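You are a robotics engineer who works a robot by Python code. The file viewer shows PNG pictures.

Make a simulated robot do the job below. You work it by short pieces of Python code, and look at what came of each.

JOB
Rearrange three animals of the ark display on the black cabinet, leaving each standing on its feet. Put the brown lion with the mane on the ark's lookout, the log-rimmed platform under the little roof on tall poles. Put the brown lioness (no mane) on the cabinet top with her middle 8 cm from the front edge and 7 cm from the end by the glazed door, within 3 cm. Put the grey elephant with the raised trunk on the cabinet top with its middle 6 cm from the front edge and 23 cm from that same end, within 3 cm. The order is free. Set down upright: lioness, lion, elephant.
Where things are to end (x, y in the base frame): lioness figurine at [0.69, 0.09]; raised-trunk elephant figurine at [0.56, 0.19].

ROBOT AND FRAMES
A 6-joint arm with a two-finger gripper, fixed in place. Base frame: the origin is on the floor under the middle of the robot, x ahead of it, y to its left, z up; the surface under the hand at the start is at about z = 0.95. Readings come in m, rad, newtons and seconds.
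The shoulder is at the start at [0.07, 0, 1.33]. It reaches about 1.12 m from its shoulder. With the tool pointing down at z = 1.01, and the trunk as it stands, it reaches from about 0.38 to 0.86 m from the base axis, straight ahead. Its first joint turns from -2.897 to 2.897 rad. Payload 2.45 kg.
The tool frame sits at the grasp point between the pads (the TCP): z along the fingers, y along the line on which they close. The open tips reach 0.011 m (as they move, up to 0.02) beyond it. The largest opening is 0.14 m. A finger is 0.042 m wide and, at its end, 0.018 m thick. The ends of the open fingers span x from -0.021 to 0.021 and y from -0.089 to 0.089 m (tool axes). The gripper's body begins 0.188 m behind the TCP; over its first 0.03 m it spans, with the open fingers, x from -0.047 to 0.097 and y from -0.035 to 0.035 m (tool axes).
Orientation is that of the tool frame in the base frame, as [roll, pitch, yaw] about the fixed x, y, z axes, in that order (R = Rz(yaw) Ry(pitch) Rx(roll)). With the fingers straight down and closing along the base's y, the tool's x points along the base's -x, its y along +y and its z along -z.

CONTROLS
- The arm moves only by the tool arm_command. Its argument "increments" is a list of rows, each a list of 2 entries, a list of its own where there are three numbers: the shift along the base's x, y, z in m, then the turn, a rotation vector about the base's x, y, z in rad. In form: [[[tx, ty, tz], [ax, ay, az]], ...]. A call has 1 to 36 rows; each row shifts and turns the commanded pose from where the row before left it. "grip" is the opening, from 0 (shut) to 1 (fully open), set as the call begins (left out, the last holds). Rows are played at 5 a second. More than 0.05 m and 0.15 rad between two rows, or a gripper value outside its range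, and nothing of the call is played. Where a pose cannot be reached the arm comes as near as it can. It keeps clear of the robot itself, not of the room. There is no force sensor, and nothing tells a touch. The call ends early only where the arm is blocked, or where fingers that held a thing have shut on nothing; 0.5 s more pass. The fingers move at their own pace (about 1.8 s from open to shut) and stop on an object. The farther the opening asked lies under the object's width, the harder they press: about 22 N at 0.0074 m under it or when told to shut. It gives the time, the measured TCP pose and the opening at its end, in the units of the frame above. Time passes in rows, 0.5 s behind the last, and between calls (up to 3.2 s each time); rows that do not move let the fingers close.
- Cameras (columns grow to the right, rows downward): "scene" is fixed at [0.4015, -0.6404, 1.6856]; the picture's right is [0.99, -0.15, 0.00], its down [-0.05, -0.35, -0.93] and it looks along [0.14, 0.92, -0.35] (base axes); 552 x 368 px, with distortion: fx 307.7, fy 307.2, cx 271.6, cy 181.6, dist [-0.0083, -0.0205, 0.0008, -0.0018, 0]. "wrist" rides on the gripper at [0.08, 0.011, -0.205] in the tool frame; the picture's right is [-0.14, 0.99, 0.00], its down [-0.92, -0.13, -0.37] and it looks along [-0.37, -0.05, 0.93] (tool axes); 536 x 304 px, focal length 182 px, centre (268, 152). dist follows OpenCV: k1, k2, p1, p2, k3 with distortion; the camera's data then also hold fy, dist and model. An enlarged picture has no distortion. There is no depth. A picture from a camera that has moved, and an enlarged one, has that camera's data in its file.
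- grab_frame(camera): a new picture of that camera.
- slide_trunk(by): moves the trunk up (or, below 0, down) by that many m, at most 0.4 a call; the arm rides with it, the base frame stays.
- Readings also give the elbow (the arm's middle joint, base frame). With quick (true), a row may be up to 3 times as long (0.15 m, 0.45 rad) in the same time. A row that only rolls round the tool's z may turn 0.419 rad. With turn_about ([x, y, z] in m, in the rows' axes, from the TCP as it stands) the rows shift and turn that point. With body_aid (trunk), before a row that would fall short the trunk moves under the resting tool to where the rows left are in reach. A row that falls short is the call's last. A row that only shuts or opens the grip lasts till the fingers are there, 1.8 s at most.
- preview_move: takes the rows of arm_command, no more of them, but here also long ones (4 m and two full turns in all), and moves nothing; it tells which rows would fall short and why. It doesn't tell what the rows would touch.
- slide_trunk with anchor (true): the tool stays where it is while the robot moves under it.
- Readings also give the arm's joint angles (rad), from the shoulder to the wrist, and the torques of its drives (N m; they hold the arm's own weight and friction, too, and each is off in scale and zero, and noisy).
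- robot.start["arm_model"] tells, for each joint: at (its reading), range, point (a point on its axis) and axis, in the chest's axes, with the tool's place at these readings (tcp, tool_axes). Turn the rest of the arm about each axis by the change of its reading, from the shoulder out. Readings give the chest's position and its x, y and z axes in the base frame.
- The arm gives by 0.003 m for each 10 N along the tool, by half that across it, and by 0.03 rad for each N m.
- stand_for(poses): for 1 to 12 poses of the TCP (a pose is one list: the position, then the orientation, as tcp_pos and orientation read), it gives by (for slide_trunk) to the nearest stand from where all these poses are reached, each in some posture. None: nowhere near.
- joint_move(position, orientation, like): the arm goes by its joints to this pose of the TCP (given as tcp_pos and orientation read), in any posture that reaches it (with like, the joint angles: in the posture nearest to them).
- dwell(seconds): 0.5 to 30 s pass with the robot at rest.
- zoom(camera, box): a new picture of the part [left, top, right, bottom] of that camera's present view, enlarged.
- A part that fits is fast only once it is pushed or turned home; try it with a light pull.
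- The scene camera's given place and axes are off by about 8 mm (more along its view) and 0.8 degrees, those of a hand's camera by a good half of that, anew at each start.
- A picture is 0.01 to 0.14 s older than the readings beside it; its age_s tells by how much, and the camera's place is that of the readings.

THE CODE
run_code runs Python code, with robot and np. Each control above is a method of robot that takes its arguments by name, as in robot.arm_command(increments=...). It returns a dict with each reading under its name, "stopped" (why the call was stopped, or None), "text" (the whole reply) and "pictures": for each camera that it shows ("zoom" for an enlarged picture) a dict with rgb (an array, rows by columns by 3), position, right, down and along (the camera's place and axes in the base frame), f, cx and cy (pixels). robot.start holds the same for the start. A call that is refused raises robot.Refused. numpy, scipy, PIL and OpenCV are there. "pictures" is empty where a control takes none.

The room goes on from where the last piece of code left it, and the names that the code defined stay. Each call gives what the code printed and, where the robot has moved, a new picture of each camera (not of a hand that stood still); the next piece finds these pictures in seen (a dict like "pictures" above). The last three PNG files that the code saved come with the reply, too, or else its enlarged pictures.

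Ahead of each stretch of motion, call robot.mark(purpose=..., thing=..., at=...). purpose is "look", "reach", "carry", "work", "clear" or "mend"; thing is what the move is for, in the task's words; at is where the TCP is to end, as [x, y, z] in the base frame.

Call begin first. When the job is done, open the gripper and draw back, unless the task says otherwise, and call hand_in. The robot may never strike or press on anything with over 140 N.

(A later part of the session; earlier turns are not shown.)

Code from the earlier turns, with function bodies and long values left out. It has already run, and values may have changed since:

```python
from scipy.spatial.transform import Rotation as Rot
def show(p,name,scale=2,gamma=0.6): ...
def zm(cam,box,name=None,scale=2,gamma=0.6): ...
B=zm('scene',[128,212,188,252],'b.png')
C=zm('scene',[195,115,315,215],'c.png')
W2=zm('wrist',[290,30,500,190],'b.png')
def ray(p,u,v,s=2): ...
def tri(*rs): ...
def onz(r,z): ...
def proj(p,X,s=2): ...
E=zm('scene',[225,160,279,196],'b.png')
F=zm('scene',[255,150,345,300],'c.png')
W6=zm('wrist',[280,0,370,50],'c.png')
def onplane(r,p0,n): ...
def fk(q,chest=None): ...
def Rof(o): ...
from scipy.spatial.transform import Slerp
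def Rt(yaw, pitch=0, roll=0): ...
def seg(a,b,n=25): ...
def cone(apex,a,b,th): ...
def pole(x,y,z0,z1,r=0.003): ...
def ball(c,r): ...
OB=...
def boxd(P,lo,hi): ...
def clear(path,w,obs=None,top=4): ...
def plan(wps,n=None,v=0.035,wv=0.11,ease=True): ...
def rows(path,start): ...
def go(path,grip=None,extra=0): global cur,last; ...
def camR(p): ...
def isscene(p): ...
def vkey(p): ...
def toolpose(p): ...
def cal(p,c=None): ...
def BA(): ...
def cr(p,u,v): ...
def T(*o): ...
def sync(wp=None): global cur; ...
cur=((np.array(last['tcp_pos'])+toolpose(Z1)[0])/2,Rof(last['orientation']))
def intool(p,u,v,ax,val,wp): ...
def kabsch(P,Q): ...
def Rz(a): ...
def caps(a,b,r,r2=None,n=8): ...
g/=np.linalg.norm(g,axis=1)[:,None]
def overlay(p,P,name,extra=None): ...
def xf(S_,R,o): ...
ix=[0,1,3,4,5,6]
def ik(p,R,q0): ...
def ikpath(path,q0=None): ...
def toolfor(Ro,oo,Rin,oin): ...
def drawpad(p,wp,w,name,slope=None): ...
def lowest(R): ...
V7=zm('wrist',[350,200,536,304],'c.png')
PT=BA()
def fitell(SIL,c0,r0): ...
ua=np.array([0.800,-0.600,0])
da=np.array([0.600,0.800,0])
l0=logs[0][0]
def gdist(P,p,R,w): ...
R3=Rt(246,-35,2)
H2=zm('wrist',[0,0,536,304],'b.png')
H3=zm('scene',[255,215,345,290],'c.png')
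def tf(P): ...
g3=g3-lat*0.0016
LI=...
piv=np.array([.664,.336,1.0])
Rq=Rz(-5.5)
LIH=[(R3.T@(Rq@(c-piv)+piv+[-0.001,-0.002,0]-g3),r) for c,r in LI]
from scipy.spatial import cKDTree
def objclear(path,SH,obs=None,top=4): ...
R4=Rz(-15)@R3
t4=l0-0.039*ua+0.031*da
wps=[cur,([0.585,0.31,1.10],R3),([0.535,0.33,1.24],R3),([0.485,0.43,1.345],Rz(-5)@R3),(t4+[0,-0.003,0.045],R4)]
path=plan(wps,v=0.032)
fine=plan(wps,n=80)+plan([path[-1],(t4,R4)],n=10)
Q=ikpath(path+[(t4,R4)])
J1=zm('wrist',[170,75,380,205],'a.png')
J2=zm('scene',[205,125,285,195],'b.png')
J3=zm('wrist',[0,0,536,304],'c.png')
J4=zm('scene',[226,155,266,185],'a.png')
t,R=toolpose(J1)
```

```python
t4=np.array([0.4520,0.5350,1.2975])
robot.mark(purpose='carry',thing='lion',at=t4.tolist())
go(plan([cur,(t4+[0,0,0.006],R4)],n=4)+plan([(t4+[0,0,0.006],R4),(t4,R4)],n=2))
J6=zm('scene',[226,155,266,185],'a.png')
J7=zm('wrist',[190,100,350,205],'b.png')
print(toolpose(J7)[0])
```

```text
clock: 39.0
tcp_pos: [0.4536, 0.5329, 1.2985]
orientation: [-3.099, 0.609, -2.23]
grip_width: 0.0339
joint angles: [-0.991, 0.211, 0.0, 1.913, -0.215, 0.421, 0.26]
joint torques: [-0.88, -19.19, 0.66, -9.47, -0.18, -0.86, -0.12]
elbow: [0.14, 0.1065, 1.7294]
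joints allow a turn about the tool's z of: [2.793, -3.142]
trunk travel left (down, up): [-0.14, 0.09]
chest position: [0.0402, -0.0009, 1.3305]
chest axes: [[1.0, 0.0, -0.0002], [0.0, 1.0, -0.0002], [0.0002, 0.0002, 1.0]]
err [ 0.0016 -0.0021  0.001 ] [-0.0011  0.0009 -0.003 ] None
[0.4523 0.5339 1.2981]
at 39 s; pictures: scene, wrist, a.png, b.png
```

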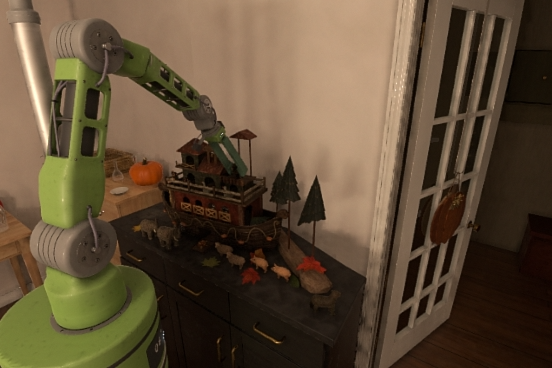

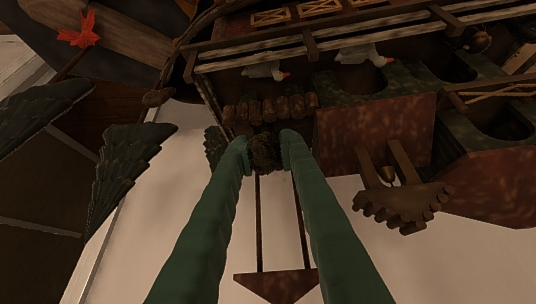

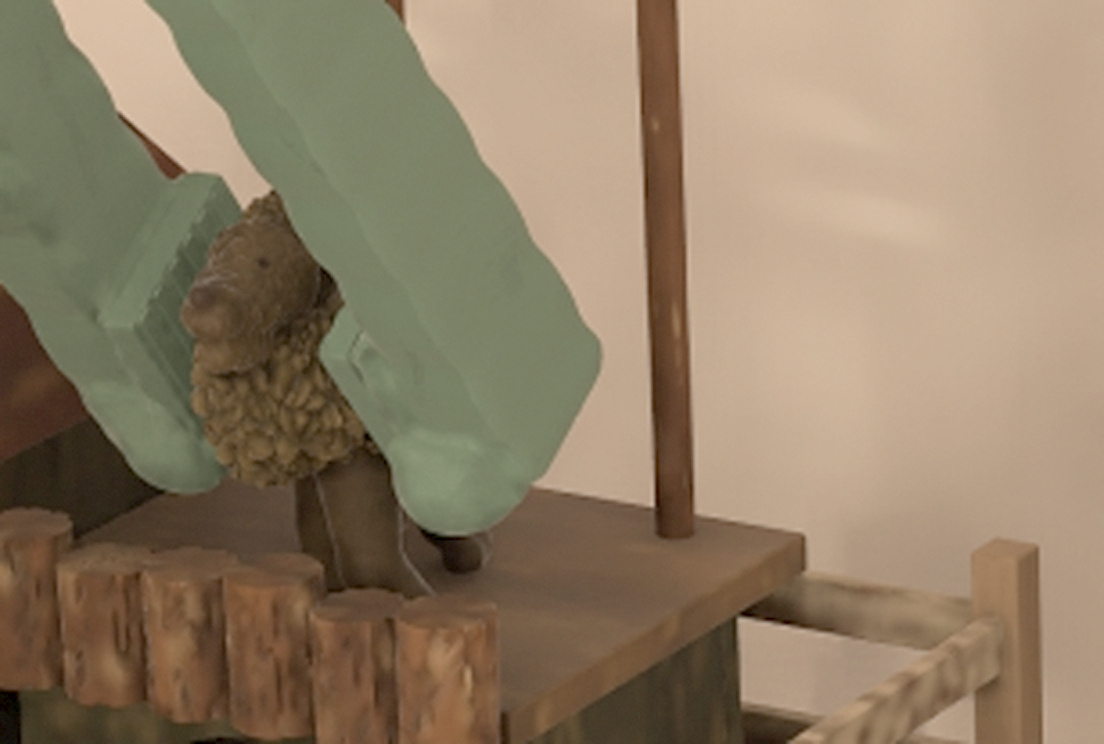

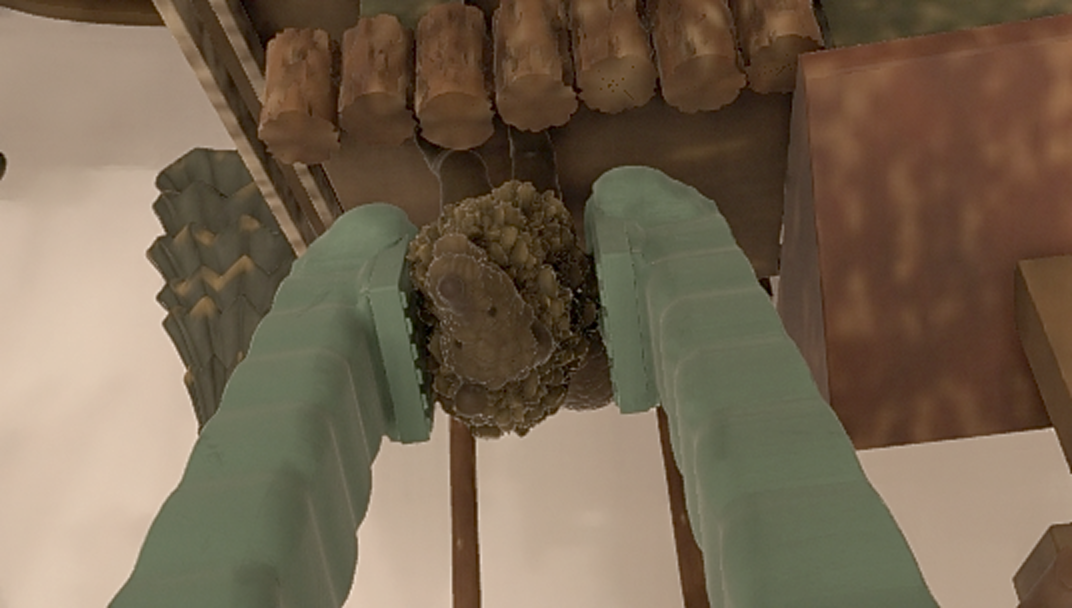

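```python
robot.mark(purpose='clear',thing='lion',at=(t4-R4[:,2]*0.08).tolist())
go([],grip=0.056,extra=2)
J8=zm('scene',[226,155,266,185],'a.png')
J9=zm('wrist',[190,100,350,205],'b.png')
J10=zm('scene',[128,190,218,260],'c.png')
ef={n:onz(cr(B,*uv),0.9485) for n,uv in dict(HR=(646,622),FR=(748,658),FL=(884,610),oHR=(297,440),oFR=(417,488),oFL=(503,437)).items()};print(ef)
print(PT['tuskL'],PT['tuskR'])
```

```text
clock: 40.1
tcp_pos: [0.4536, 0.5328, 1.2985]
orientation: [-3.099, 0.609, -2.23]
grip_width: 0.0557
joint angles: [-0.991, 0.213, 0.0, 1.911, -0.213, 0.421, 0.258]
joint torques: [-0.94, -17.74, 0.66, -8.48, -0.26, -0.64, -0.07]
elbow: [0.1413, 0.1051, 1.7272]
joints allow a turn about the tool's z of: [2.793, -3.142]
trunk travel left (down, up): [-0.14, 0.09]
chest position: [0.04, -0.0012, 1.3305]
chest axes: [[1.0, 0.0, 0.0], [0.0, 1.0, 0.0], [0.0, 0.0, 1.0]]
err [ 0.0016 -0.0022  0.001 ] [-0.0011  0.0009 -0.003 ] None
{'HR': array([0.115 , 0.5831, 0.9485]), 'FR': array([0.1414, 0.5628, 0.9485]), 'FL': array([0.1705, 0.5786, 0.9485]), 'oHR': array([0.0137, 0.686 , 0.9485]), 'oFR': array([0.0485, 0.6565, 0.9485]), 'oFL': array([0.0651, 0.6784, 0.9485])}
[0.2074 0.5475 1.0023] [0.1904 0.5266 1.0024]
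at 40 s; pictures: scene, wrist, a.png, b.png, c.png
```

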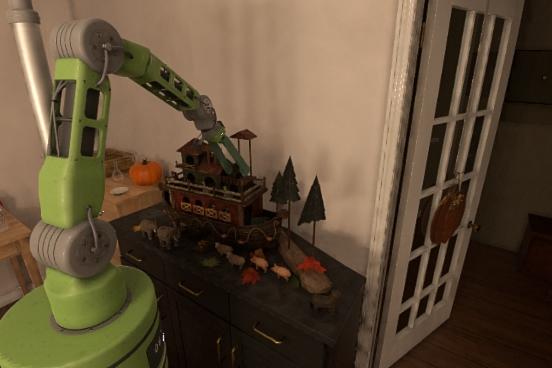

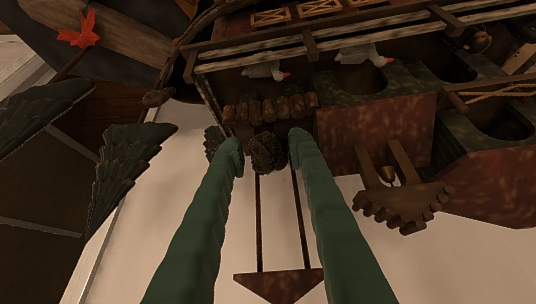

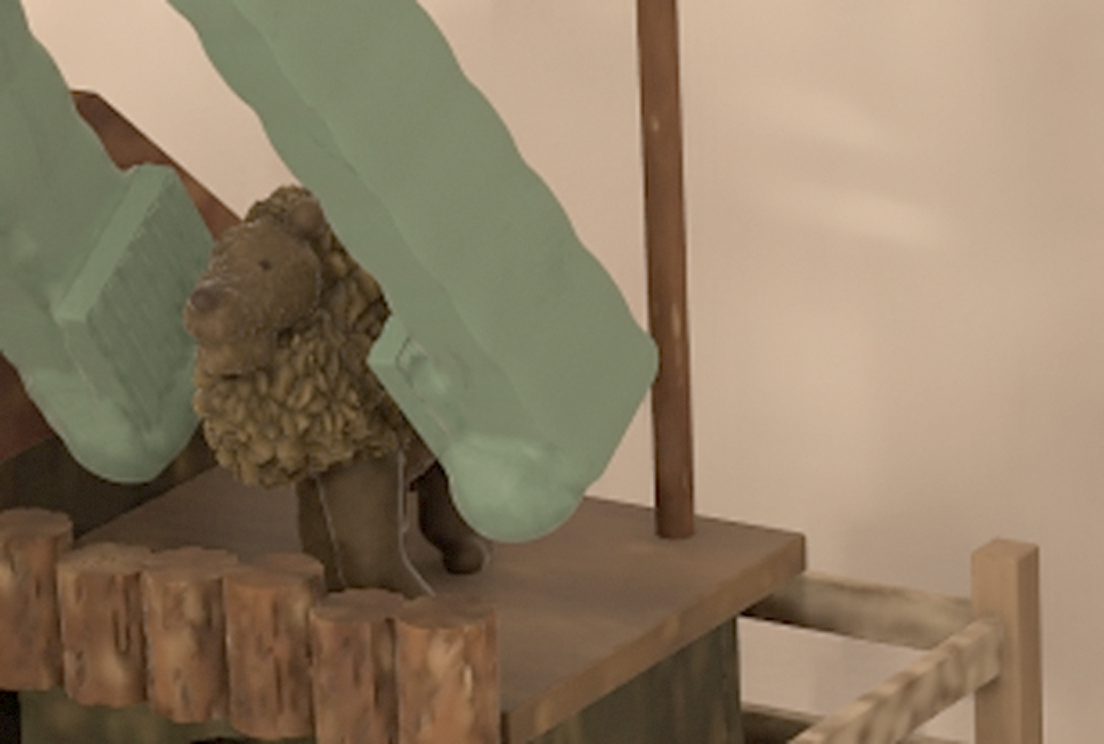

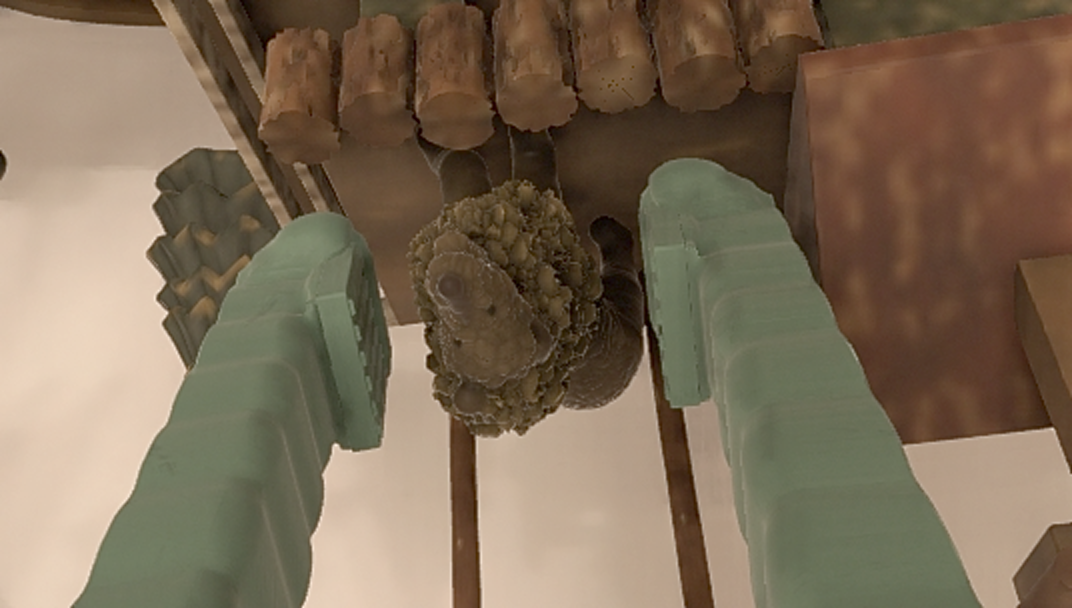

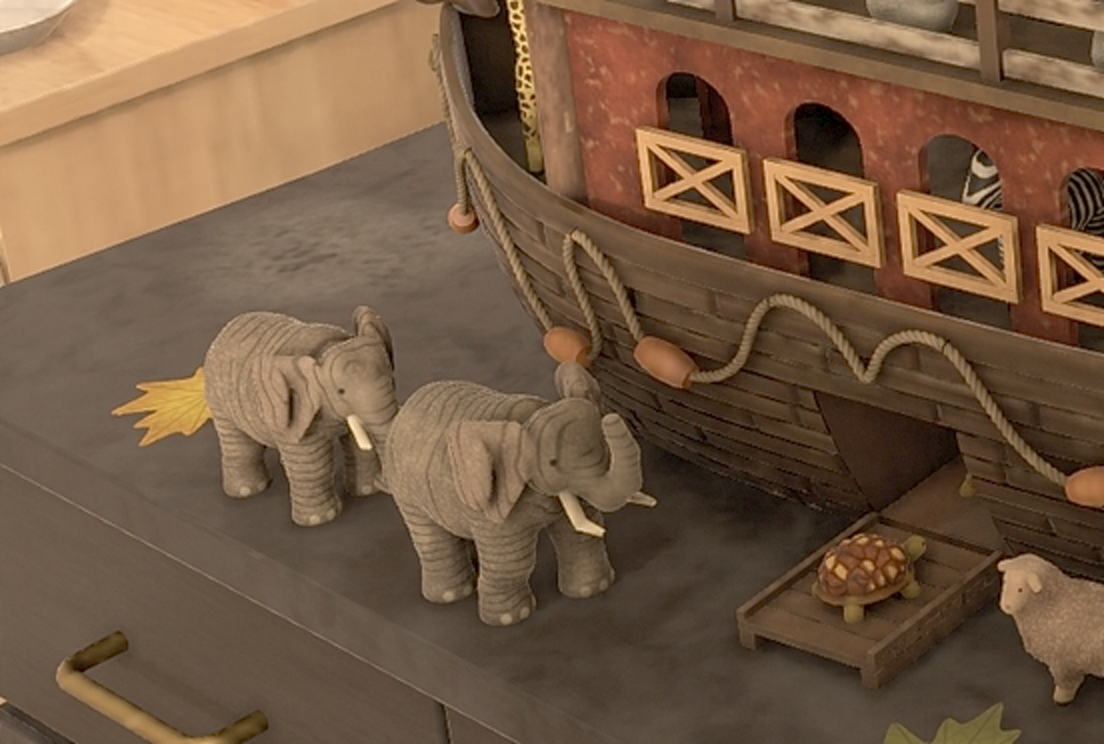

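```python
d0=PT['deck up']
def ad(P): return np.array([(P-d0)@ua,(P-d0)@da,P[2]])
fl=T((J10,665,362),(W6,738,25));print('float',fl,ad(fl[0]))
for z in (1.08,1.1): print([ad(onz(cr(W6,*uv),z)) for uv in [(785,0),(640,270),(450,600)]],[ad(onz(cr(J10,*uv),z)) for uv in [(480,150),(560,215),(700,270),(900,330)]])
print('balcony',ad(T((C,108,402),(V7,858,318),(J3,838,125))[0]),ad(T((C,104,366),(V7,872,365),(J3,868,157))[0]))
print('eleph',ad(np.array([0.135,0.59,1.01])))
J11=zm('scene',[140,130,260,215],'a.png')
ec=(ef['FR']+ef['FL'])/2;tm=(PT['tuskL']+PT['tuskR'])/2;print(ec,tm,np.degrees(np.arctan2(*(tm-ec)[1::-1])))
ne=[0.62,0.78,0]
print([(uv,onplane(cr(B,*uv),ec,ne)) for uv in [(640,258),(760,287),(850,290),(930,315),(650,380)]])
J12=zm('wrist',[380,0,536,110],'b.png')
```

```text
float (array([0.2118, 0.6038, 1.0346]), np.float64(0.0025)) [-0.3177 -0.0075  1.0346]
[array([-0.3032, -0.0064,  1.08  ]), array([-0.2492, -0.005 ,  1.08  ]), array([-0.1759, -0.0057,  1.08  ])] [array([-0.4669,  0.0417,  1.08  ]), array([-0.3876,  0.0088,  1.08  ]), array([-0.2992, -0.0037,  1.08  ]), array([-0.1929, -0.0079,  1.08  ])]
[array([-0.2939, -0.0094,  1.1   ]), array([-0.2417, -0.0081,  1.1   ]), array([-0.171 , -0.0088,  1.1   ])] [array([-0.4323,  0.011 ,  1.1   ]), array([-0.3556, -0.0209,  1.1   ]), array([-0.27  , -0.0329,  1.1   ]), array([-0.1673, -0.037 ,  1.1   ])]
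balcony [-0.2632  0.0399  1.2817] [-0.2685  0.0437  1.3032]
eleph [-0.3708 -0.0646  1.01  ]
[0.156  0.5707 0.9485] [0.1989 0.5371 1.0024] -38.07324392149878
[((640, 258), array([0.123 , 0.5969, 1.0385])), ((760, 287), array([0.1541, 0.5721, 1.0413])), ((850, 290), array([0.1776, 0.5535, 1.0485])), ((930, 315), array([0.1971, 0.538 , 1.0487])), ((650, 380), array([0.1207, 0.5987, 1.0049]))]
at 40 s; pictures: a.png, b.png
```

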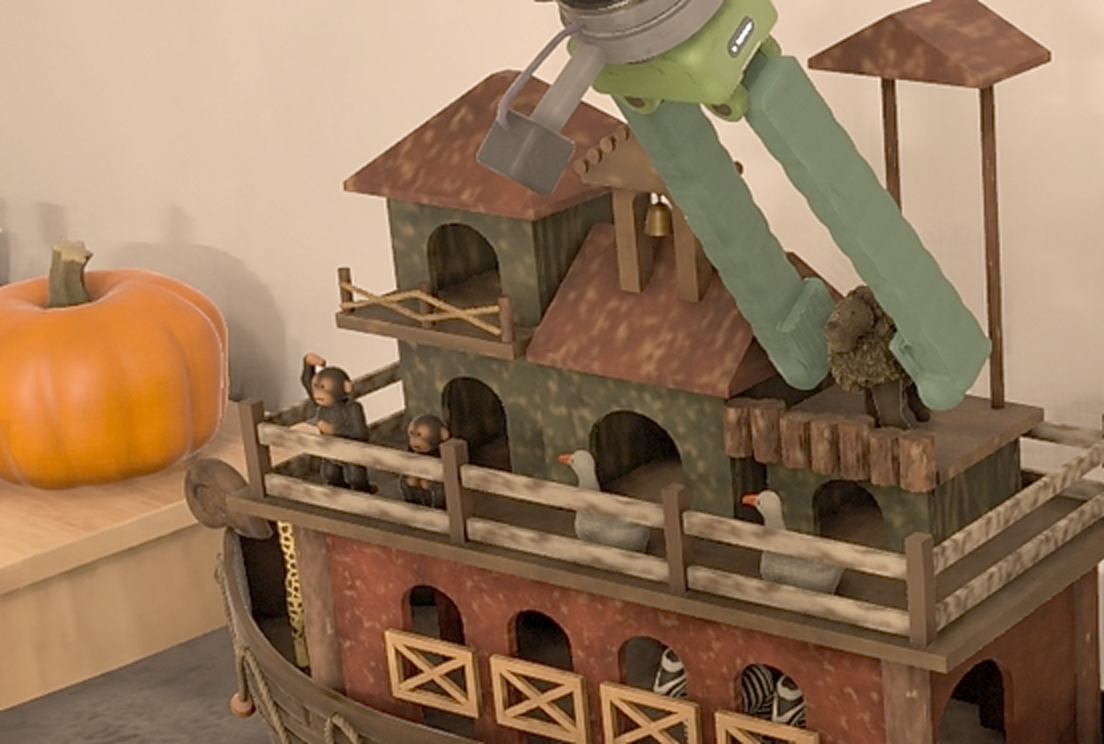

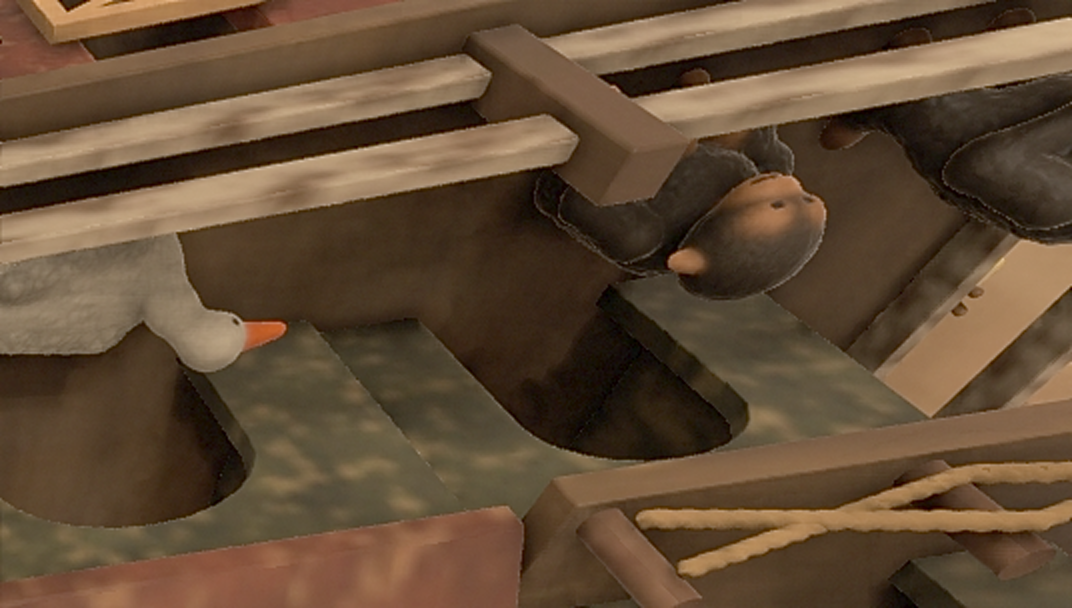

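```python
def W(a,d,z): P=d0+a*ua+d*da;P[2]=z;return P
OB['rail']=np.vstack([seg(W(-.01,.005,1.247),W(-.45,.005,1.247),90),seg(W(0,0,1.19),W(-.45,0,1.19),90),seg(W(-.01,.005,1.247),W(-.01,.19,1.247)),seg(W(-.26,.038,1.3),W(-.40,.038,1.3)),seg(W(-.26,.06,1.36),W(-.41,.06,1.36)),ball(W(-.40,.025,1.265),0.018)])
OB['hull2']=np.vstack([seg(W(-.1,-.009,1.08),W(-.31,-.009,1.08),50),seg(W(-.31,-.009,1.08),W(-.39,.003,1.085)),seg(W(-.39,.003,1.085),W(-.46,.025,1.095)),ball(W(-.318,-.006,1.035),0.012),ball(W(-.39,.008,1.03),0.012)])
OB.pop('hull')
OB['lion']=np.vstack([c+g[::6]*r for c,r in xf(LIH,R4,t4)])
R5=Rt(142,-8,-5);g5=np.array([0.130,0.591,1.003])
pre5=g5-R5[:,2]*0.085-da*0.008
w1=t4-R4[:,2]*0.065;Rw=Slerp([0,1],Rot.from_matrix([R4,R5]))
pA=plan([cur,(w1,R4)],n=4)
pB=plan([(w1,R4),([0.335,0.44,1.345],Rw(0.2).as_matrix()),([0.17,0.51,1.21],Rw(0.8).as_matrix()),(pre5,R5)],v=0.038,wv=0.12)
path=plan([cur,(w1,R4),([0.335,0.44,1.345],Rw(0.2).as_matrix()),([0.17,0.51,1.21],Rw(0.8).as_matrix()),(pre5,R5)],v=0.038,wv=0.12)
print(len(path),pre5,clear(plan([cur,(w1,R4)],n=10),0.08,top=5),clear(path,0.08,top=6),clear([(g5,R5)],0.08))
print(ikpath(path+[(g5,R5)])[::3][:,ix])
print(robot.preview_move(increments=rows(path+[(g5,R5)],cur))['text'])
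```

```text
22 [0.1114 0.5861 1.0869] [((-0.0015, 1), ('eave', 'fing')), ((0.0, 2), ('eave', 'tip')), ((0.0094, 2), ('eave', 'pad')), ((0.0129, 0), ('logs', 'tip')), ((0.0168, 0), ('logs', 'pad'))] [((0.0006, 0), ('eave', 'fing')), ((0.0011, 0), ('eave', 'tip')), ((0.0107, 0), ('eave', 'pad')), ((0.0179, 21), ('hull2', 'fing')), ((0.0203, 0), ('lion', 'pad')), ((0.0205, 21), ('hull2', 'tip'))] [((0.0061, 0), ('hull2', 'fing')), ((0.0181, 0), ('hull2', 'pad')), ((0.0212, 0), ('hull2', 'tip')), ((0.0416, 0), ('rail', 'wrist'))]
[[-0.9953  0.1842  1.9043 -0.203   0.4555  0.2494]
 [-1.0265  0.058   1.958  -0.2333  0.5465  0.3409]
 [-1.1851 -0.0934  2.1109 -0.4178  0.6809  0.8685]
 [-1.3791 -0.015   2.0659 -0.4797  0.848   1.4081]
 [-1.4958  0.1584  1.9794 -0.4275  0.9153  1.8372]
 [-1.5472  0.339   1.8761 -0.3284  0.9186  2.1391]
 [-1.578   0.5165  1.7705 -0.2661  0.8769  2.31  ]
 [-1.5889  0.6558  1.6678 -0.2177  0.851   2.4049]]
would fall short: row 11, 12, 13, 14, 15, 16, 17, 18, 19, 20, 21, 22, 23 (row 11: the arm would meet the robot's body; short by 0.029 m and 0.122 rad; no clear posture reaches the last pose from here; it does with the tool turned by [-0.209, 0.157, -0.035] rad about the base axes; with body_aid the robot looks for a place from which the rows are in reach)
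at 40 s; pictures: scene, wrist
```

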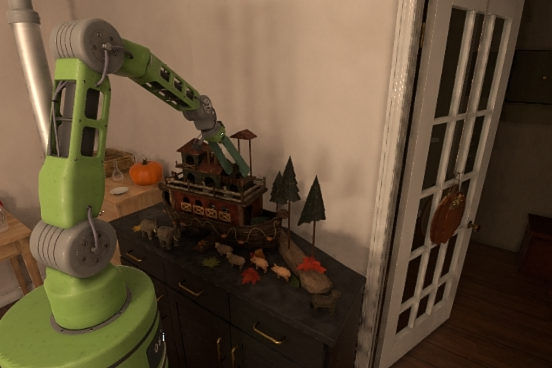

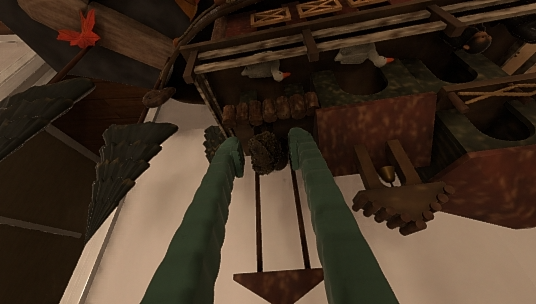

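```python
for pt,ro in [(0,-3),(4,-3),(7,-3),(10,-3),(13,-3)]:
    R5=Rt(142,pt,ro);pre5=g5-R5[:,2]*0.085-da*0.006;Rw=Slerp([0,1],Rot.from_matrix([R4,R5]))
    pB=plan([(w1,R4),([0.35,0.44,1.345],Rw(0.3).as_matrix()),([0.21,0.505,1.22],Rw(0.85).as_matrix()),(pre5,R5)],v=0.038,wv=0.12)
    Q=ikpath(pA+pB+[(g5,R5)])
    print(pt,ro,Q[:,0].min(),Q[-1,0],robot.preview_move(increments=rows(pA+pB+[(g5,R5)],cur))['text'])
```

```text
0 -3 -1.4949439717661797 -1.4851495141798308 would fall short: row 12, 13, 14, 15, 16, 17, 18, 19, 20, 21, 22, 23, 24, 25, 26 (row 12: the arm would meet the robot's body; short by 0.005 m and 0.035 rad; another posture of the arm reaches the last pose; with body_aid the robot looks for a place from which the rows are in reach)
4 -3 -1.4526803641717698 -1.452257717374693 would fall short: row 13, 14, 15, 16, 17, 18, 19, 20, 21, 22, 23, 24, 25, 26 (row 13: the arm would meet the robot's body; short by 0.025 m and 0.122 rad; another posture of the arm reaches the last pose; with body_aid the robot looks for a place from which the rows are in reach)
7 -3 -1.4267505680143406 -1.4267505680143406 would fall short: row 13, 14, 15, 16, 17, 18, 19, 20, 21, 22, 23, 24, 25, 26 (row 13: the arm would meet the robot's body; short by 0.022 m and 0.122 rad; another posture of the arm reaches the last pose; with body_aid the robot looks for a place from which the rows are in reach)
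10 -3 -1.400616792552377 -1.400616792552377 would fall short: row 13, 14, 15, 16, 17, 18, 19, 20, 21, 22, 23, 24, 25, 26 (row 13: the arm would meet the robot's body; short by 0.019 m and 0.105 rad; another posture of the arm reaches the last pose; with body_aid the robot looks for a place from which the rows are in reach)
13 -3 -1.373952665785035 -1.373952665785035 would fall short: row 13, 14, 15, 16, 17, 18, 19, 20, 21, 22, 23, 24, 25, 26 (row 13: the arm would meet the robot's body; short by 0.016 m and 0.087 rad; another posture of the arm reaches the last pose; with body_aid the robot looks for a place from which the rows are in reach)
at 40 s; pictures: scene, wrist
```

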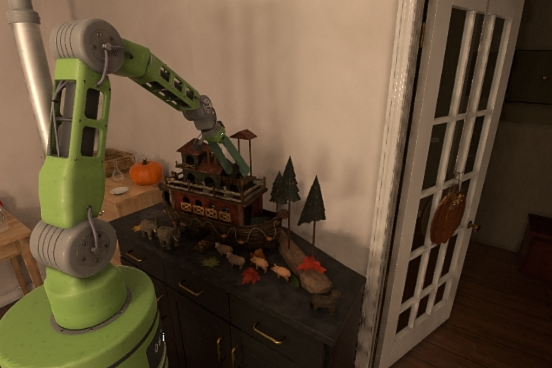

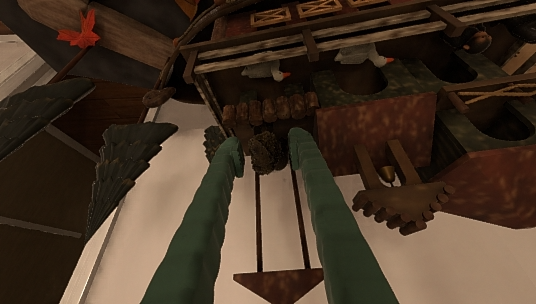

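```python
print(Q[8:16][:,ix],Q[-1][ix])
q0=np.array(last['joint angles'])
def probe(qs):
    pth=[];qa=q0
    for qb in qs:
        for u in np.linspace(0,1,13)[1:]:
            pth.append(fk(qa+(np.array(qb)-qa)*u)[:2])
        qa=np.array(qb)
    return robot.preview_move(increments=rows(pth,cur))['text']
for q2 in (0.0,0.2,0.4,0.65):
    a=[-1.0,q2,0,1.65,0,0.85,1.5];b=[-1.6,q2,0,1.65,0,0.85,2.0]
    print(q2,probe([a,b]))
for pt in (0,7,13,20):
    print(pt,robot.stand_for(poses=[list(g5)+list(Rot.from_matrix(Rt(142,pt,-3)).as_euler('xyz'))])['text'])
```

```text
[[-1.0556 -0.0209  1.9967 -0.1985  0.7225  0.6234]
 [-1.0752 -0.0274  1.9931 -0.1886  0.7749  0.7266]
 [-1.1006 -0.0191  1.9767 -0.1743  0.8264  0.8389]
 [-1.1266 -0.0005  1.9614 -0.1543  0.866   0.9548]
 [-1.1515  0.0267  1.9492 -0.1277  0.8914  1.0709]
 [-1.1745  0.0609  1.9401 -0.0943  0.9027  1.184 ]
 [-1.1948  0.1007  1.9337 -0.0543  0.9011  1.2913]
 [-1.2122  0.1438  1.9296 -0.0083  0.8886  1.3902]] [-1.374   0.7218  1.8508  0.418   0.4541  1.665 ]
0.0 would fall short: row 16, 17, 18, 19, 20, 21, 22, 23, 24 (row 16: the arm would meet the robot's body; short by 0.021 m and 0.017 rad; no clear posture reaches the last pose from here; it does with the tool turned by [-0.192, 0.384, 0.297] rad about the base axes; with body_aid the robot looks for a place from which the rows are in reach)
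0.2 would fall short: row 21, 22, 23, 24 (row 21: the arm would meet the robot's body; short by 0.019 m and 0.017 rad; no clear posture reaches the last pose from here; it does with the tool turned by [-0.489, 0.175, 0.087] rad about the base axes; with body_aid the robot looks for a place from which the rows are in reach)
0.4 would fall short: row 21, 22, 23, 24 (row 21: the arm would meet the robot's body; short by 0.007 m and 0.0 rad; no clear posture reaches the last pose from here; it does with the tool turned by [-0.105, 0.227, 0.052] rad about the base axes; with body_aid the robot looks for a place from which the rows are in reach)
0.65 would fall short: row 23, 24 (row 23: the arm would meet the robot's body; short by 0.022 m and 0.0 rad; no clear posture reaches the last pose from here; it does with the tool turned by [-0.105, 0.244, 0.0] rad about the base axes; with body_aid the robot looks for a place from which the rows are in reach)
0 by: 0.0
7 by: 0.0
13 by: 0.0
20 by: 0.0
at 40 s; pictures: scene, wrist
```

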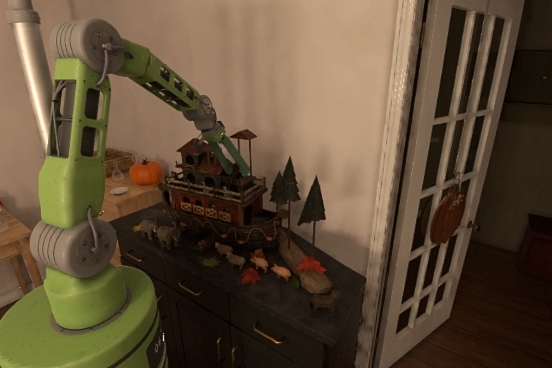

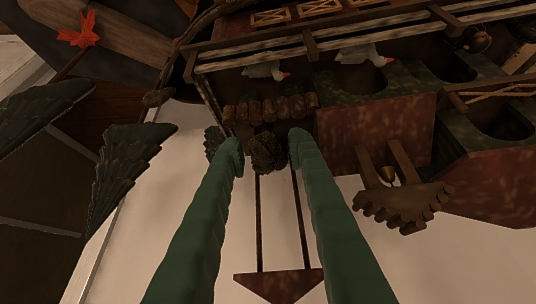

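```python
for pt in (0,2,4):
    R5=Rt(142,pt,-3);pre5=g5-R5[:,2]*0.083-da*0.006+ua*0.006;Rw=Slerp([0,1],Rot.from_matrix([R4,R5]))
    pB=plan([(w1,R4),([0.345,0.43,1.325],Rw(0.45).as_matrix()),([0.235,0.495,1.19],Rw(0.9).as_matrix()),(pre5,R5)],v=0.038,wv=0.12)
    Q=ikpath(pA+pB+[(g5,R5)])
    print(pt,len(pB),Q[:,0].min(),Q[:,1].min(),robot.preview_move(increments=rows(pA+pB+[(g5,R5)],cur))['text'])
    print(clear(pA,0.056,top=3),clear(pB,0.08,top=5))
```

```text
0 22 -1.4859544061901462 -0.006060636941445334 would fall short: row 13, 14, 15, 16, 17, 18, 19, 20, 21, 22, 23, 24, 25, 26, 27 (row 13: the arm would meet the robot's body; short by 0.008 m and 0.052 rad; another posture of the arm reaches the last pose; with body_aid the robot looks for a place from which the rows are in reach)
[((0.0087, 0), ('lion', 'pad')), ((0.0103, 0), ('eave', 'fing')), ((0.0116, 0), ('lion', 'tip'))] [((0.0113, 21), ('hull2', 'fing')), ((0.0125, 20), ('hull2', 'tip')), ((0.0148, 14), ('rail', 'fing')), ((0.0175, 14), ('rail', 'tip')), ((0.0218, 20), ('hull2', 'pad'))]
2 22 -1.4688724741399037 -0.0045898618672371525 would fall short: row 13, 14, 15, 16, 17, 18, 19, 20, 21, 22, 23, 24, 25, 26, 27 (row 13: the arm would meet the robot's body; short by 0.005 m and 0.035 rad; another posture of the arm reaches the last pose; with body_aid the robot looks for a place from which the rows are in reach)
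[((0.0087, 0), ('lion', 'pad')), ((0.0103, 0), ('eave', 'fing')), ((0.0116, 0), ('lion', 'tip'))] [((0.0111, 21), ('hull2', 'fing')), ((0.0122, 20), ('hull2', 'tip')), ((0.0146, 14), ('rail', 'fing')), ((0.0172, 14), ('rail', 'tip')), ((0.0214, 20), ('hull2', 'pad'))]
4 22 -1.452257717538701 -0.0029633099749697737 would fall short: row 14, 15, 16, 17, 18, 19, 20, 21, 22, 23, 24, 25, 26, 27 (row 14: the arm would meet the robot's body; short by 0.021 m and 0.122 rad; another posture of the arm reaches the last pose; with body_aid the robot looks for a place from which the rows are in reach)
[((0.0087, 0), ('lion', 'pad')), ((0.0103, 0), ('eave', 'fing')), ((0.0116, 0), ('lion', 'tip'))] [((0.0108, 21), ('hull2', 'fing')), ((0.0118, 20), ('hull2', 'tip')), ((0.0146, 14), ('rail', 'fing')), ((0.017, 14), ('rail', 'tip')), ((0.0211, 20), ('hull2', 'pad'))]
at 40 s; pictures: scene, wrist
```

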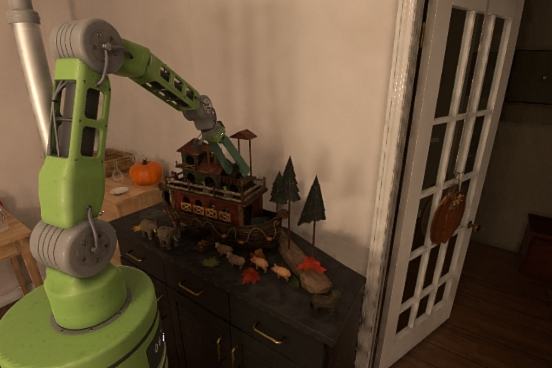

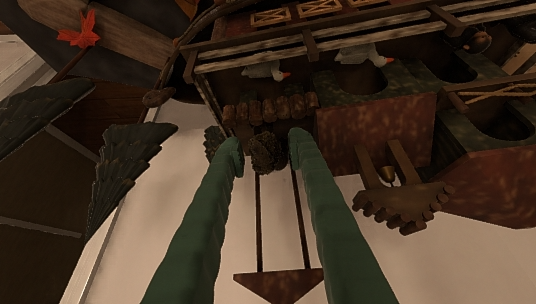

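```python
print(ad(w1),ad(pre5));print(Q[10:16][:,ix])
for pt in (0,3):
    R5=Rt(142,pt,-3);pre5=g5-R5[:,2]*0.085-da*0.008+ua*0.006;Rw=Slerp([0,1],Rot.from_matrix([R4,R5]))
    pB=plan([(w1,R4),(W(-.095,-.07,1.31),Rw(0.35).as_matrix()),(W(-.145,-.095,1.19),Rw(0.75).as_matrix()),(W(-.27,-.088,1.112),Rw(0.97).as_matrix()),(pre5,R5)],v=0.038,wv=0.12)
    Q=ikpath(pA+pB+[(g5,R5)])
    print(pt,len(pB),Q[:,0].min(),Q[:,1].min(),robot.preview_move(increments=rows(pA+pB+[(g5,R5)],cur))['text'])
    print(clear(pB,0.08,top=5))
print(Q[:,:2].T)
```

```text
[-0.0875  0.0444  1.3507] [-0.3637 -0.0773  1.0857]
[[-1.0758 -0.003   1.9935 -0.2493  0.7757  0.8612]
 [-1.0947  0.0024  1.9893 -0.2398  0.8182  0.9735]
 [-1.1155  0.016   1.9792 -0.2243  0.8581  1.0879]
 [-1.1387  0.0431  1.9703 -0.205   0.8821  1.2076]
 [-1.1632  0.0835  1.9638 -0.1814  0.8879  1.3296]
 [-1.1877  0.1337  1.9571 -0.1521  0.8796  1.4488]]
0 22 -1.487923606922956 -0.03908103693924988 would fall short: row 13, 14, 15, 16, 17, 18, 19, 20, 21, 22, 23, 24, 25, 26, 27 (row 13: the arm would meet the robot's body; short by 0.014 m and 0.07 rad; another posture of the arm reaches the last pose; with body_aid the robot looks for a place from which the rows are in reach)
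[((0.0123, 20), ('hull2', 'fing')), ((0.0137, 19), ('hull2', 'tip')), ((0.023, 19), ('hull2', 'pad')), ((0.0294, 12), ('rail', 'fing')), ((0.031, 9), ('rail', 'tip'))]
3 22 -1.4606060102292668 -0.036934346763746316 would fall short: row 13, 14, 15, 16, 17, 18, 19, 20, 21, 22, 23, 24, 25, 26, 27 (row 13: the arm would meet the robot's body; short by 0.01 m and 0.052 rad; another posture of the arm reaches the last pose; with body_aid the robot looks for a place from which the rows are in reach)
[((0.0118, 20), ('hull2', 'fing')), ((0.0134, 19), ('hull2', 'tip')), ((0.0226, 19), ('hull2', 'pad')), ((0.0287, 12), ('rail', 'fing')), ((0.0314, 12), ('rail', 'tip'))]
[[-0.9971 -1.001  -1.005  -1.0078 -1.0151 -1.0238 -1.0339 -1.0452 -1.0583 -1.0739 -1.0929 -1.1121 -1.124  -1.1306 -1.1345 -1.1386 -1.1458 -1.1726
  -1.2149 -1.2598 -1.299  -1.3367 -1.3749 -1.4079 -1.435  -1.456  -1.4606]
 [ 0.1906  0.1503  0.1109  0.0855  0.0645  0.0399  0.014  -0.0102 -0.0287 -0.0369 -0.0297 -0.0052  0.0294  0.0714  0.118   0.165   0.2081  0.2546
   0.3144  0.376   0.4297  0.4697  0.5041  0.5346  0.5602  0.5803  0.749 ]]
at 40 s; pictures: scene, wrist
```

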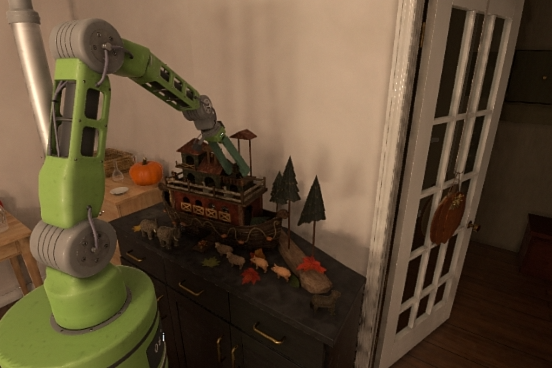

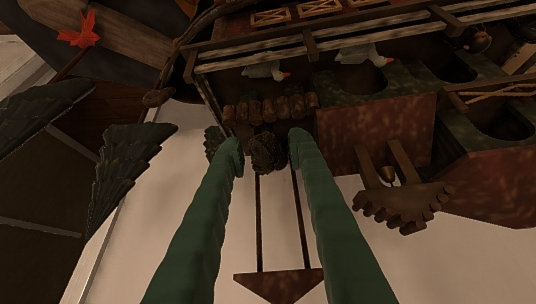

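```python
def Rb(head,tilt,az=233):
    ax=np.array([-np.sin(np.radians(az)),np.cos(np.radians(az)),0]);return Rot.from_rotvec(ax*np.radians(tilt)).as_matrix()@Rt(head)
for pt in (0,3):
    R5=Rt(142,pt,-3);pre5=g5-R5[:,2]*0.085-da*0.008+ua*0.006
    pB=plan([(w1,R4),(W(-.075,-.06,1.325),Rb(212,14)),(W(-.12,-.088,1.205),Rb(172,4)),(W(-.26,-.088,1.115),Rb(146,3)),(pre5,R5)],v=0.038,wv=0.12)
    Q=ikpath(pA+pB+[(g5,R5)])
    print(pt,len(pB),Q[:,0].min(),Q[:,1].min(),robot.preview_move(increments=rows(pA+pB+[(g5,R5)],cur))['text'])
    print(clear(pB,0.08,top=7))
print(Q[:,:2].T)
```

```text
0 22 -1.4879236069229544 0.031389888616500224 every row is in reach
[((0.0124, 20), ('hull2', 'fing')), ((0.0139, 19), ('hull2', 'tip')), ((0.0231, 19), ('hull2', 'pad')), ((0.0261, 9), ('rail', 'tip')), ((0.0264, 9), ('rail', 'fing')), ((0.0329, 9), ('rail', 'pad')), ((0.0416, 0), ('lion', 'tip'))]
3 22 -1.4606060102313851 0.03146966370137414 every row is in reach
[((0.0119, 20), ('hull2', 'fing')), ((0.0135, 19), ('hull2', 'tip')), ((0.0227, 19), ('hull2', 'pad')), ((0.0263, 12), ('rail', 'fing')), ((0.0264, 9), ('rail', 'tip')), ((0.0334, 9), ('rail', 'pad')), ((0.0416, 0), ('lion', 'tip'))]
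[[-0.9971 -1.001  -1.005  -1.0078 -1.0022 -0.9934 -0.9814 -0.9673 -0.9536 -0.9445 -0.9574 -0.976  -0.991  -1.0039 -1.0164 -1.0305 -1.0569 -1.1116
  -1.1786 -1.2451 -1.3024 -1.3441 -1.3798 -1.4107 -1.4362 -1.456  -1.4606]
 [ 0.1906  0.1503  0.1109  0.0855  0.0709  0.0549  0.0403  0.0315  0.034   0.0548  0.0763  0.0959  0.1231  0.1563  0.1925  0.2281  0.2555  0.2929
   0.3427  0.3956  0.4426  0.4776  0.5094  0.5377  0.5615  0.5803  0.749 ]]
at 40 s; pictures: scene, wrist
```

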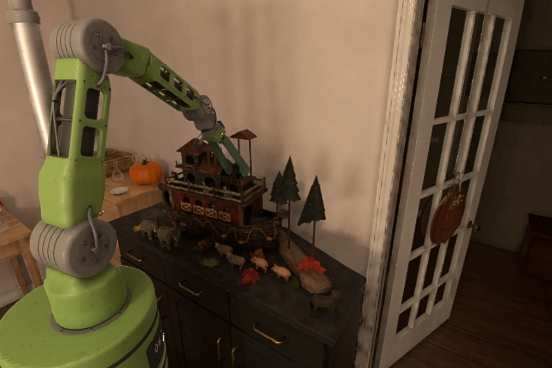

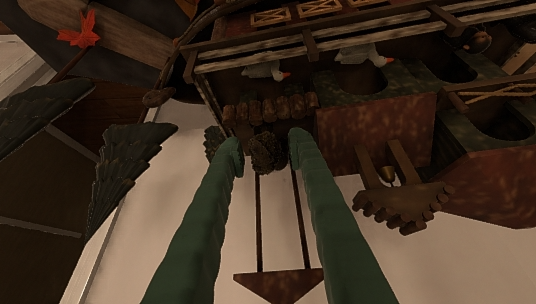

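```python
R5=Rt(142,1,-3);pre5=g5-R5[:,2]*0.088-da*0.008+ua*0.006
pB=plan([(w1,R4),(W(-.075,-.062,1.325),Rb(212,14)),(W(-.12,-.092,1.205),Rb(172,4)),(W(-.26,-.090,1.118),Rb(146,3)),(pre5,R5)],v=0.038,wv=0.12)
robot.mark(purpose='clear',thing='lion',at=w1.tolist())
go(pA)
robot.mark(purpose='reach',thing='raised-trunk elephant',at=g5.tolist())
go(pB,grip=0.08)
N1=zm('wrist',[190,100,350,205],'a.png')
N2=zm('scene',[125,190,215,260],'b.png')
N3=zm('wrist',[0,0,536,304],'c.png')
print(toolpose(N1)[0])
```

```text
clock: 41.4
tcp_pos: [0.4261, 0.5062, 1.3523]
orientation: [-3.097, 0.61, -2.226]
grip_width: 0.0557
joint angles: [-1.009, 0.079, 0.0, 1.932, -0.192, 0.534, 0.244]
joint torques: [-1.22, -14.58, 0.49, -8.79, -0.27, -0.56, -0.06]
elbow: [0.1113, 0.061, 1.741]
joints allow a turn about the tool's z of: [2.793, -3.142]
trunk travel left (down, up): [-0.14, 0.09]
chest position: [0.0401, -0.0012, 1.3305]
chest axes: [[1.0, 0.0, -0.0001], [0.0, 1.0, 0.0], [0.0001, 0.0, 1.0]]
err [-0.001  -0.001   0.0016] [-0.0013 -0.001  -0.0001] None
clock: 46.2
tcp_pos: [0.1296, 0.5789, 1.0908]
orientation: [3.092, -0.017, 2.482]
grip_width: 0.0799
joint angles: [-1.477, 0.592, 0.0, 1.765, -0.019, 0.733, 2.15]
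joint torques: [-0.74, -25.26, 0.16, -6.94, -0.15, 0.1, -0.1]
elbow: [0.0951, 0.2625, 1.653]
joints allow a turn about the tool's z of: [0.873, -5.061]
trunk travel left (down, up): [-0.14, 0.09]
chest position: [0.0402, -0.0013, 1.3305]
chest axes: [[1.0, 0.0, -0.0001], [0.0, 1.0, 0.0001], [0.0001, -0.0001, 1.0]]
err [ 0.0012  0.0025 -0.0001] [-0.0025  0.0014  0.0028] None
[0.1287 0.579  1.0878]
at 46 s; pictures: scene, wrist, a.png, b.png, c.png
```

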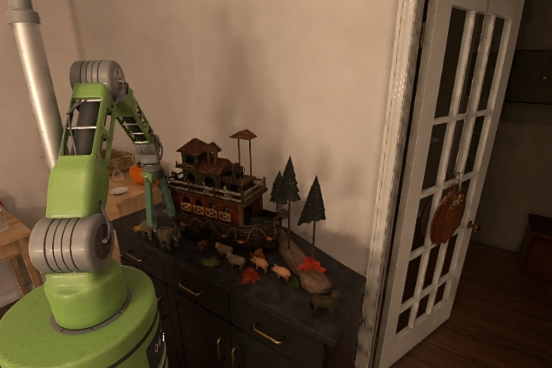

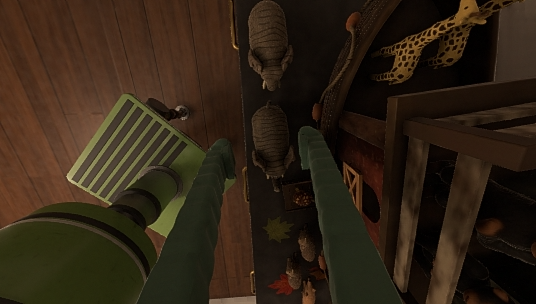

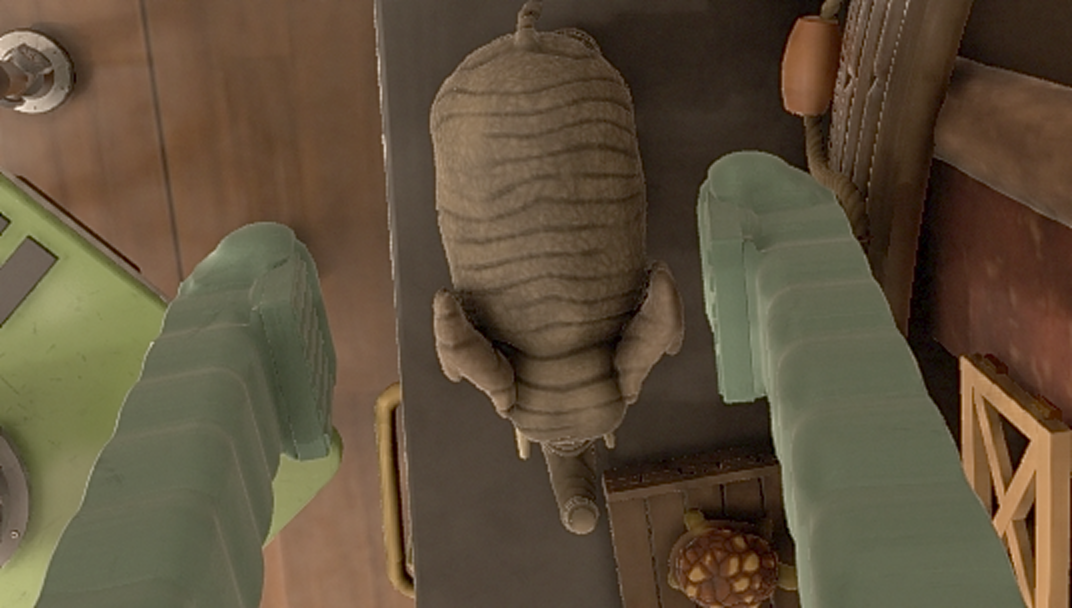

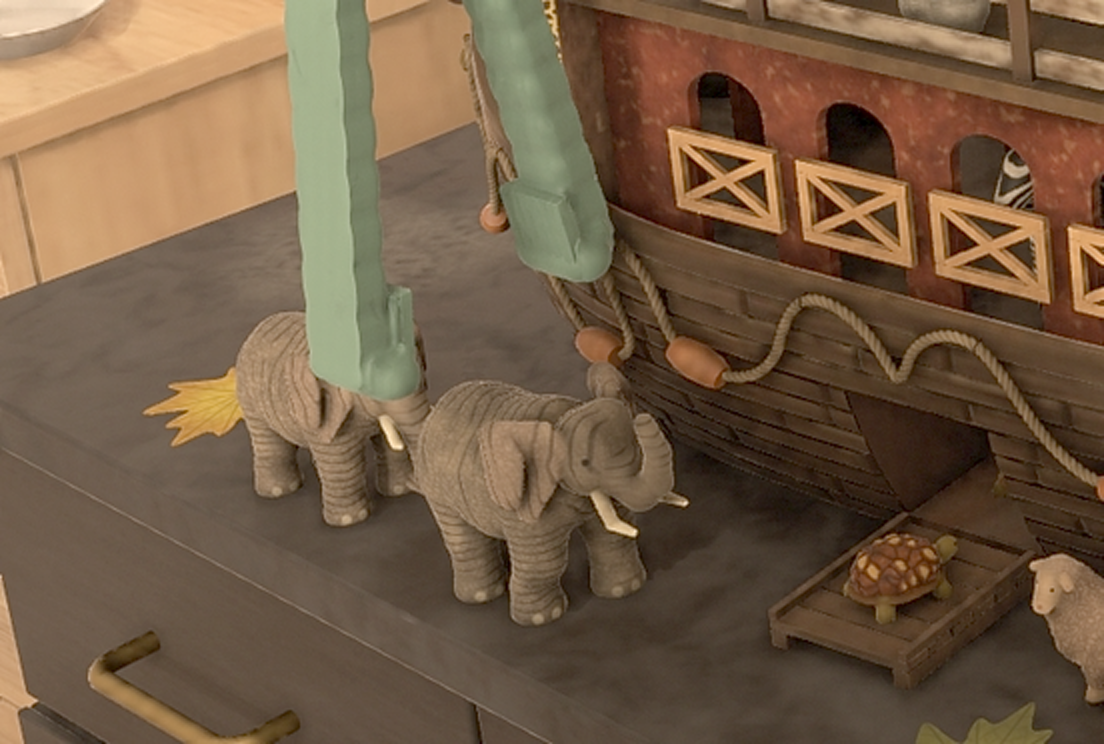

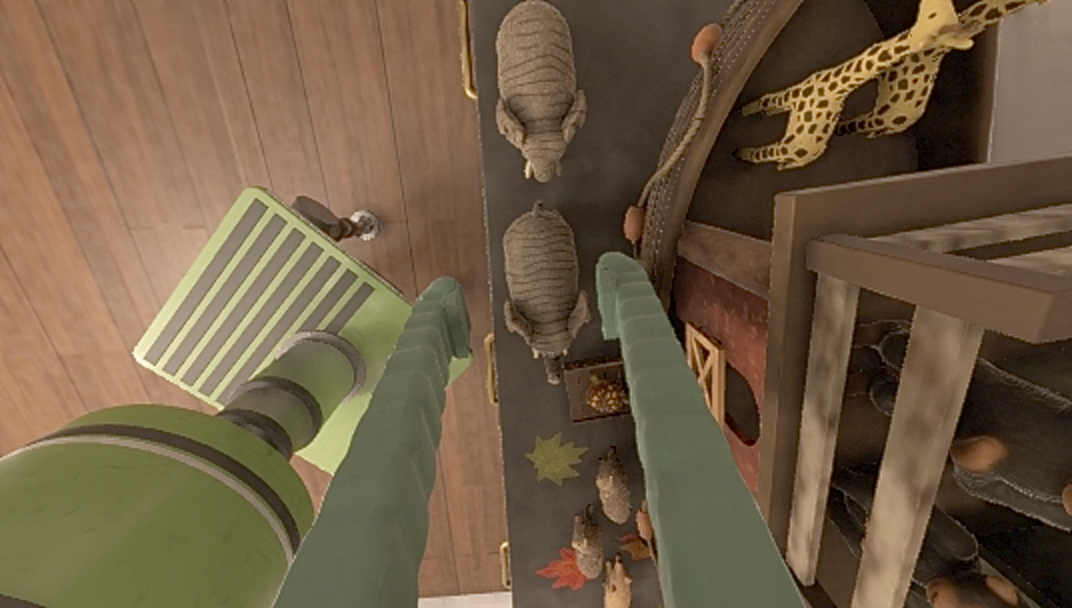

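```python
print('tusks',proj(cal(N1),PT['tuskL']),proj(cal(N1),PT['tuskR']))
tt=T((B,930,320),(N1,581,518));print('trunk tip',tt,ad(tt[0]))
for uv in [(432,120),(438,210),(452,280),(633,100),(645,190),(647,260),(528,35)]: print(uv,ad(onz(cr(N1,*uv),1.008)))
for nm,x in dict(earR=T((B,650,345),(N1,444,295)),earL=T((B,850,232),(N1,660,272)),float1=T((N2,600,345),(N1,812,65)),float2=T((N2,494,217),(N3,707,42))).items(): print(nm,ad(x[0]),x[1])
print('tail',ad(onz(cr(N3,540,202),0.99)),'other trunk',ad(onz(cr(N3,545,181),0.98)))
print('rope',[ad(onz(cr(N1,*uv),z)) for uv,z in [((820,165),1.05),((855,205),1.07),((865,120),1.085)]])
N4=zm('wrist',[225,75,345,200],'a.png')
N5=zm('scene',[215,135,275,190],'b.png')
```

```text
tusks [612.1191 445.5053] [524.8404 457.6567]
trunk tip (array([0.1962, 0.5392, 1.0465]), np.float64(0.0006)) [-0.2914 -0.0685  1.0465]
(432, 120) [-0.3958 -0.0896  1.008 ]
(438, 210) [-0.3714 -0.0928  1.008 ]
(452, 280) [-0.3508 -0.0928  1.008 ]
(633, 100) [-0.3918 -0.036   1.008 ]
(645, 190) [-0.3668 -0.0359  1.008 ]
(647, 260) [-0.3466 -0.0379  1.008 ]
(528, 35) [-0.4132 -0.0609  1.008 ]
earR [-0.3558 -0.0928  1.0358] 0.001
earL [-0.3512 -0.0363  1.0373] 0.0028
float1 [-0.3942  0.0099  1.0161] 0.0002
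float2 [-0.4975  0.054   1.0354] 0.0006
tail [-0.4188 -0.0569  0.99  ] other trunk [-0.4334 -0.0498  0.98  ]
rope [array([-0.3769, -0.    ,  1.05  ]), array([-0.3723,  0.0009,  1.07  ]), array([-0.3942, -0.0012,  1.085 ])]
at 46 s; pictures: a.png, b.png
```

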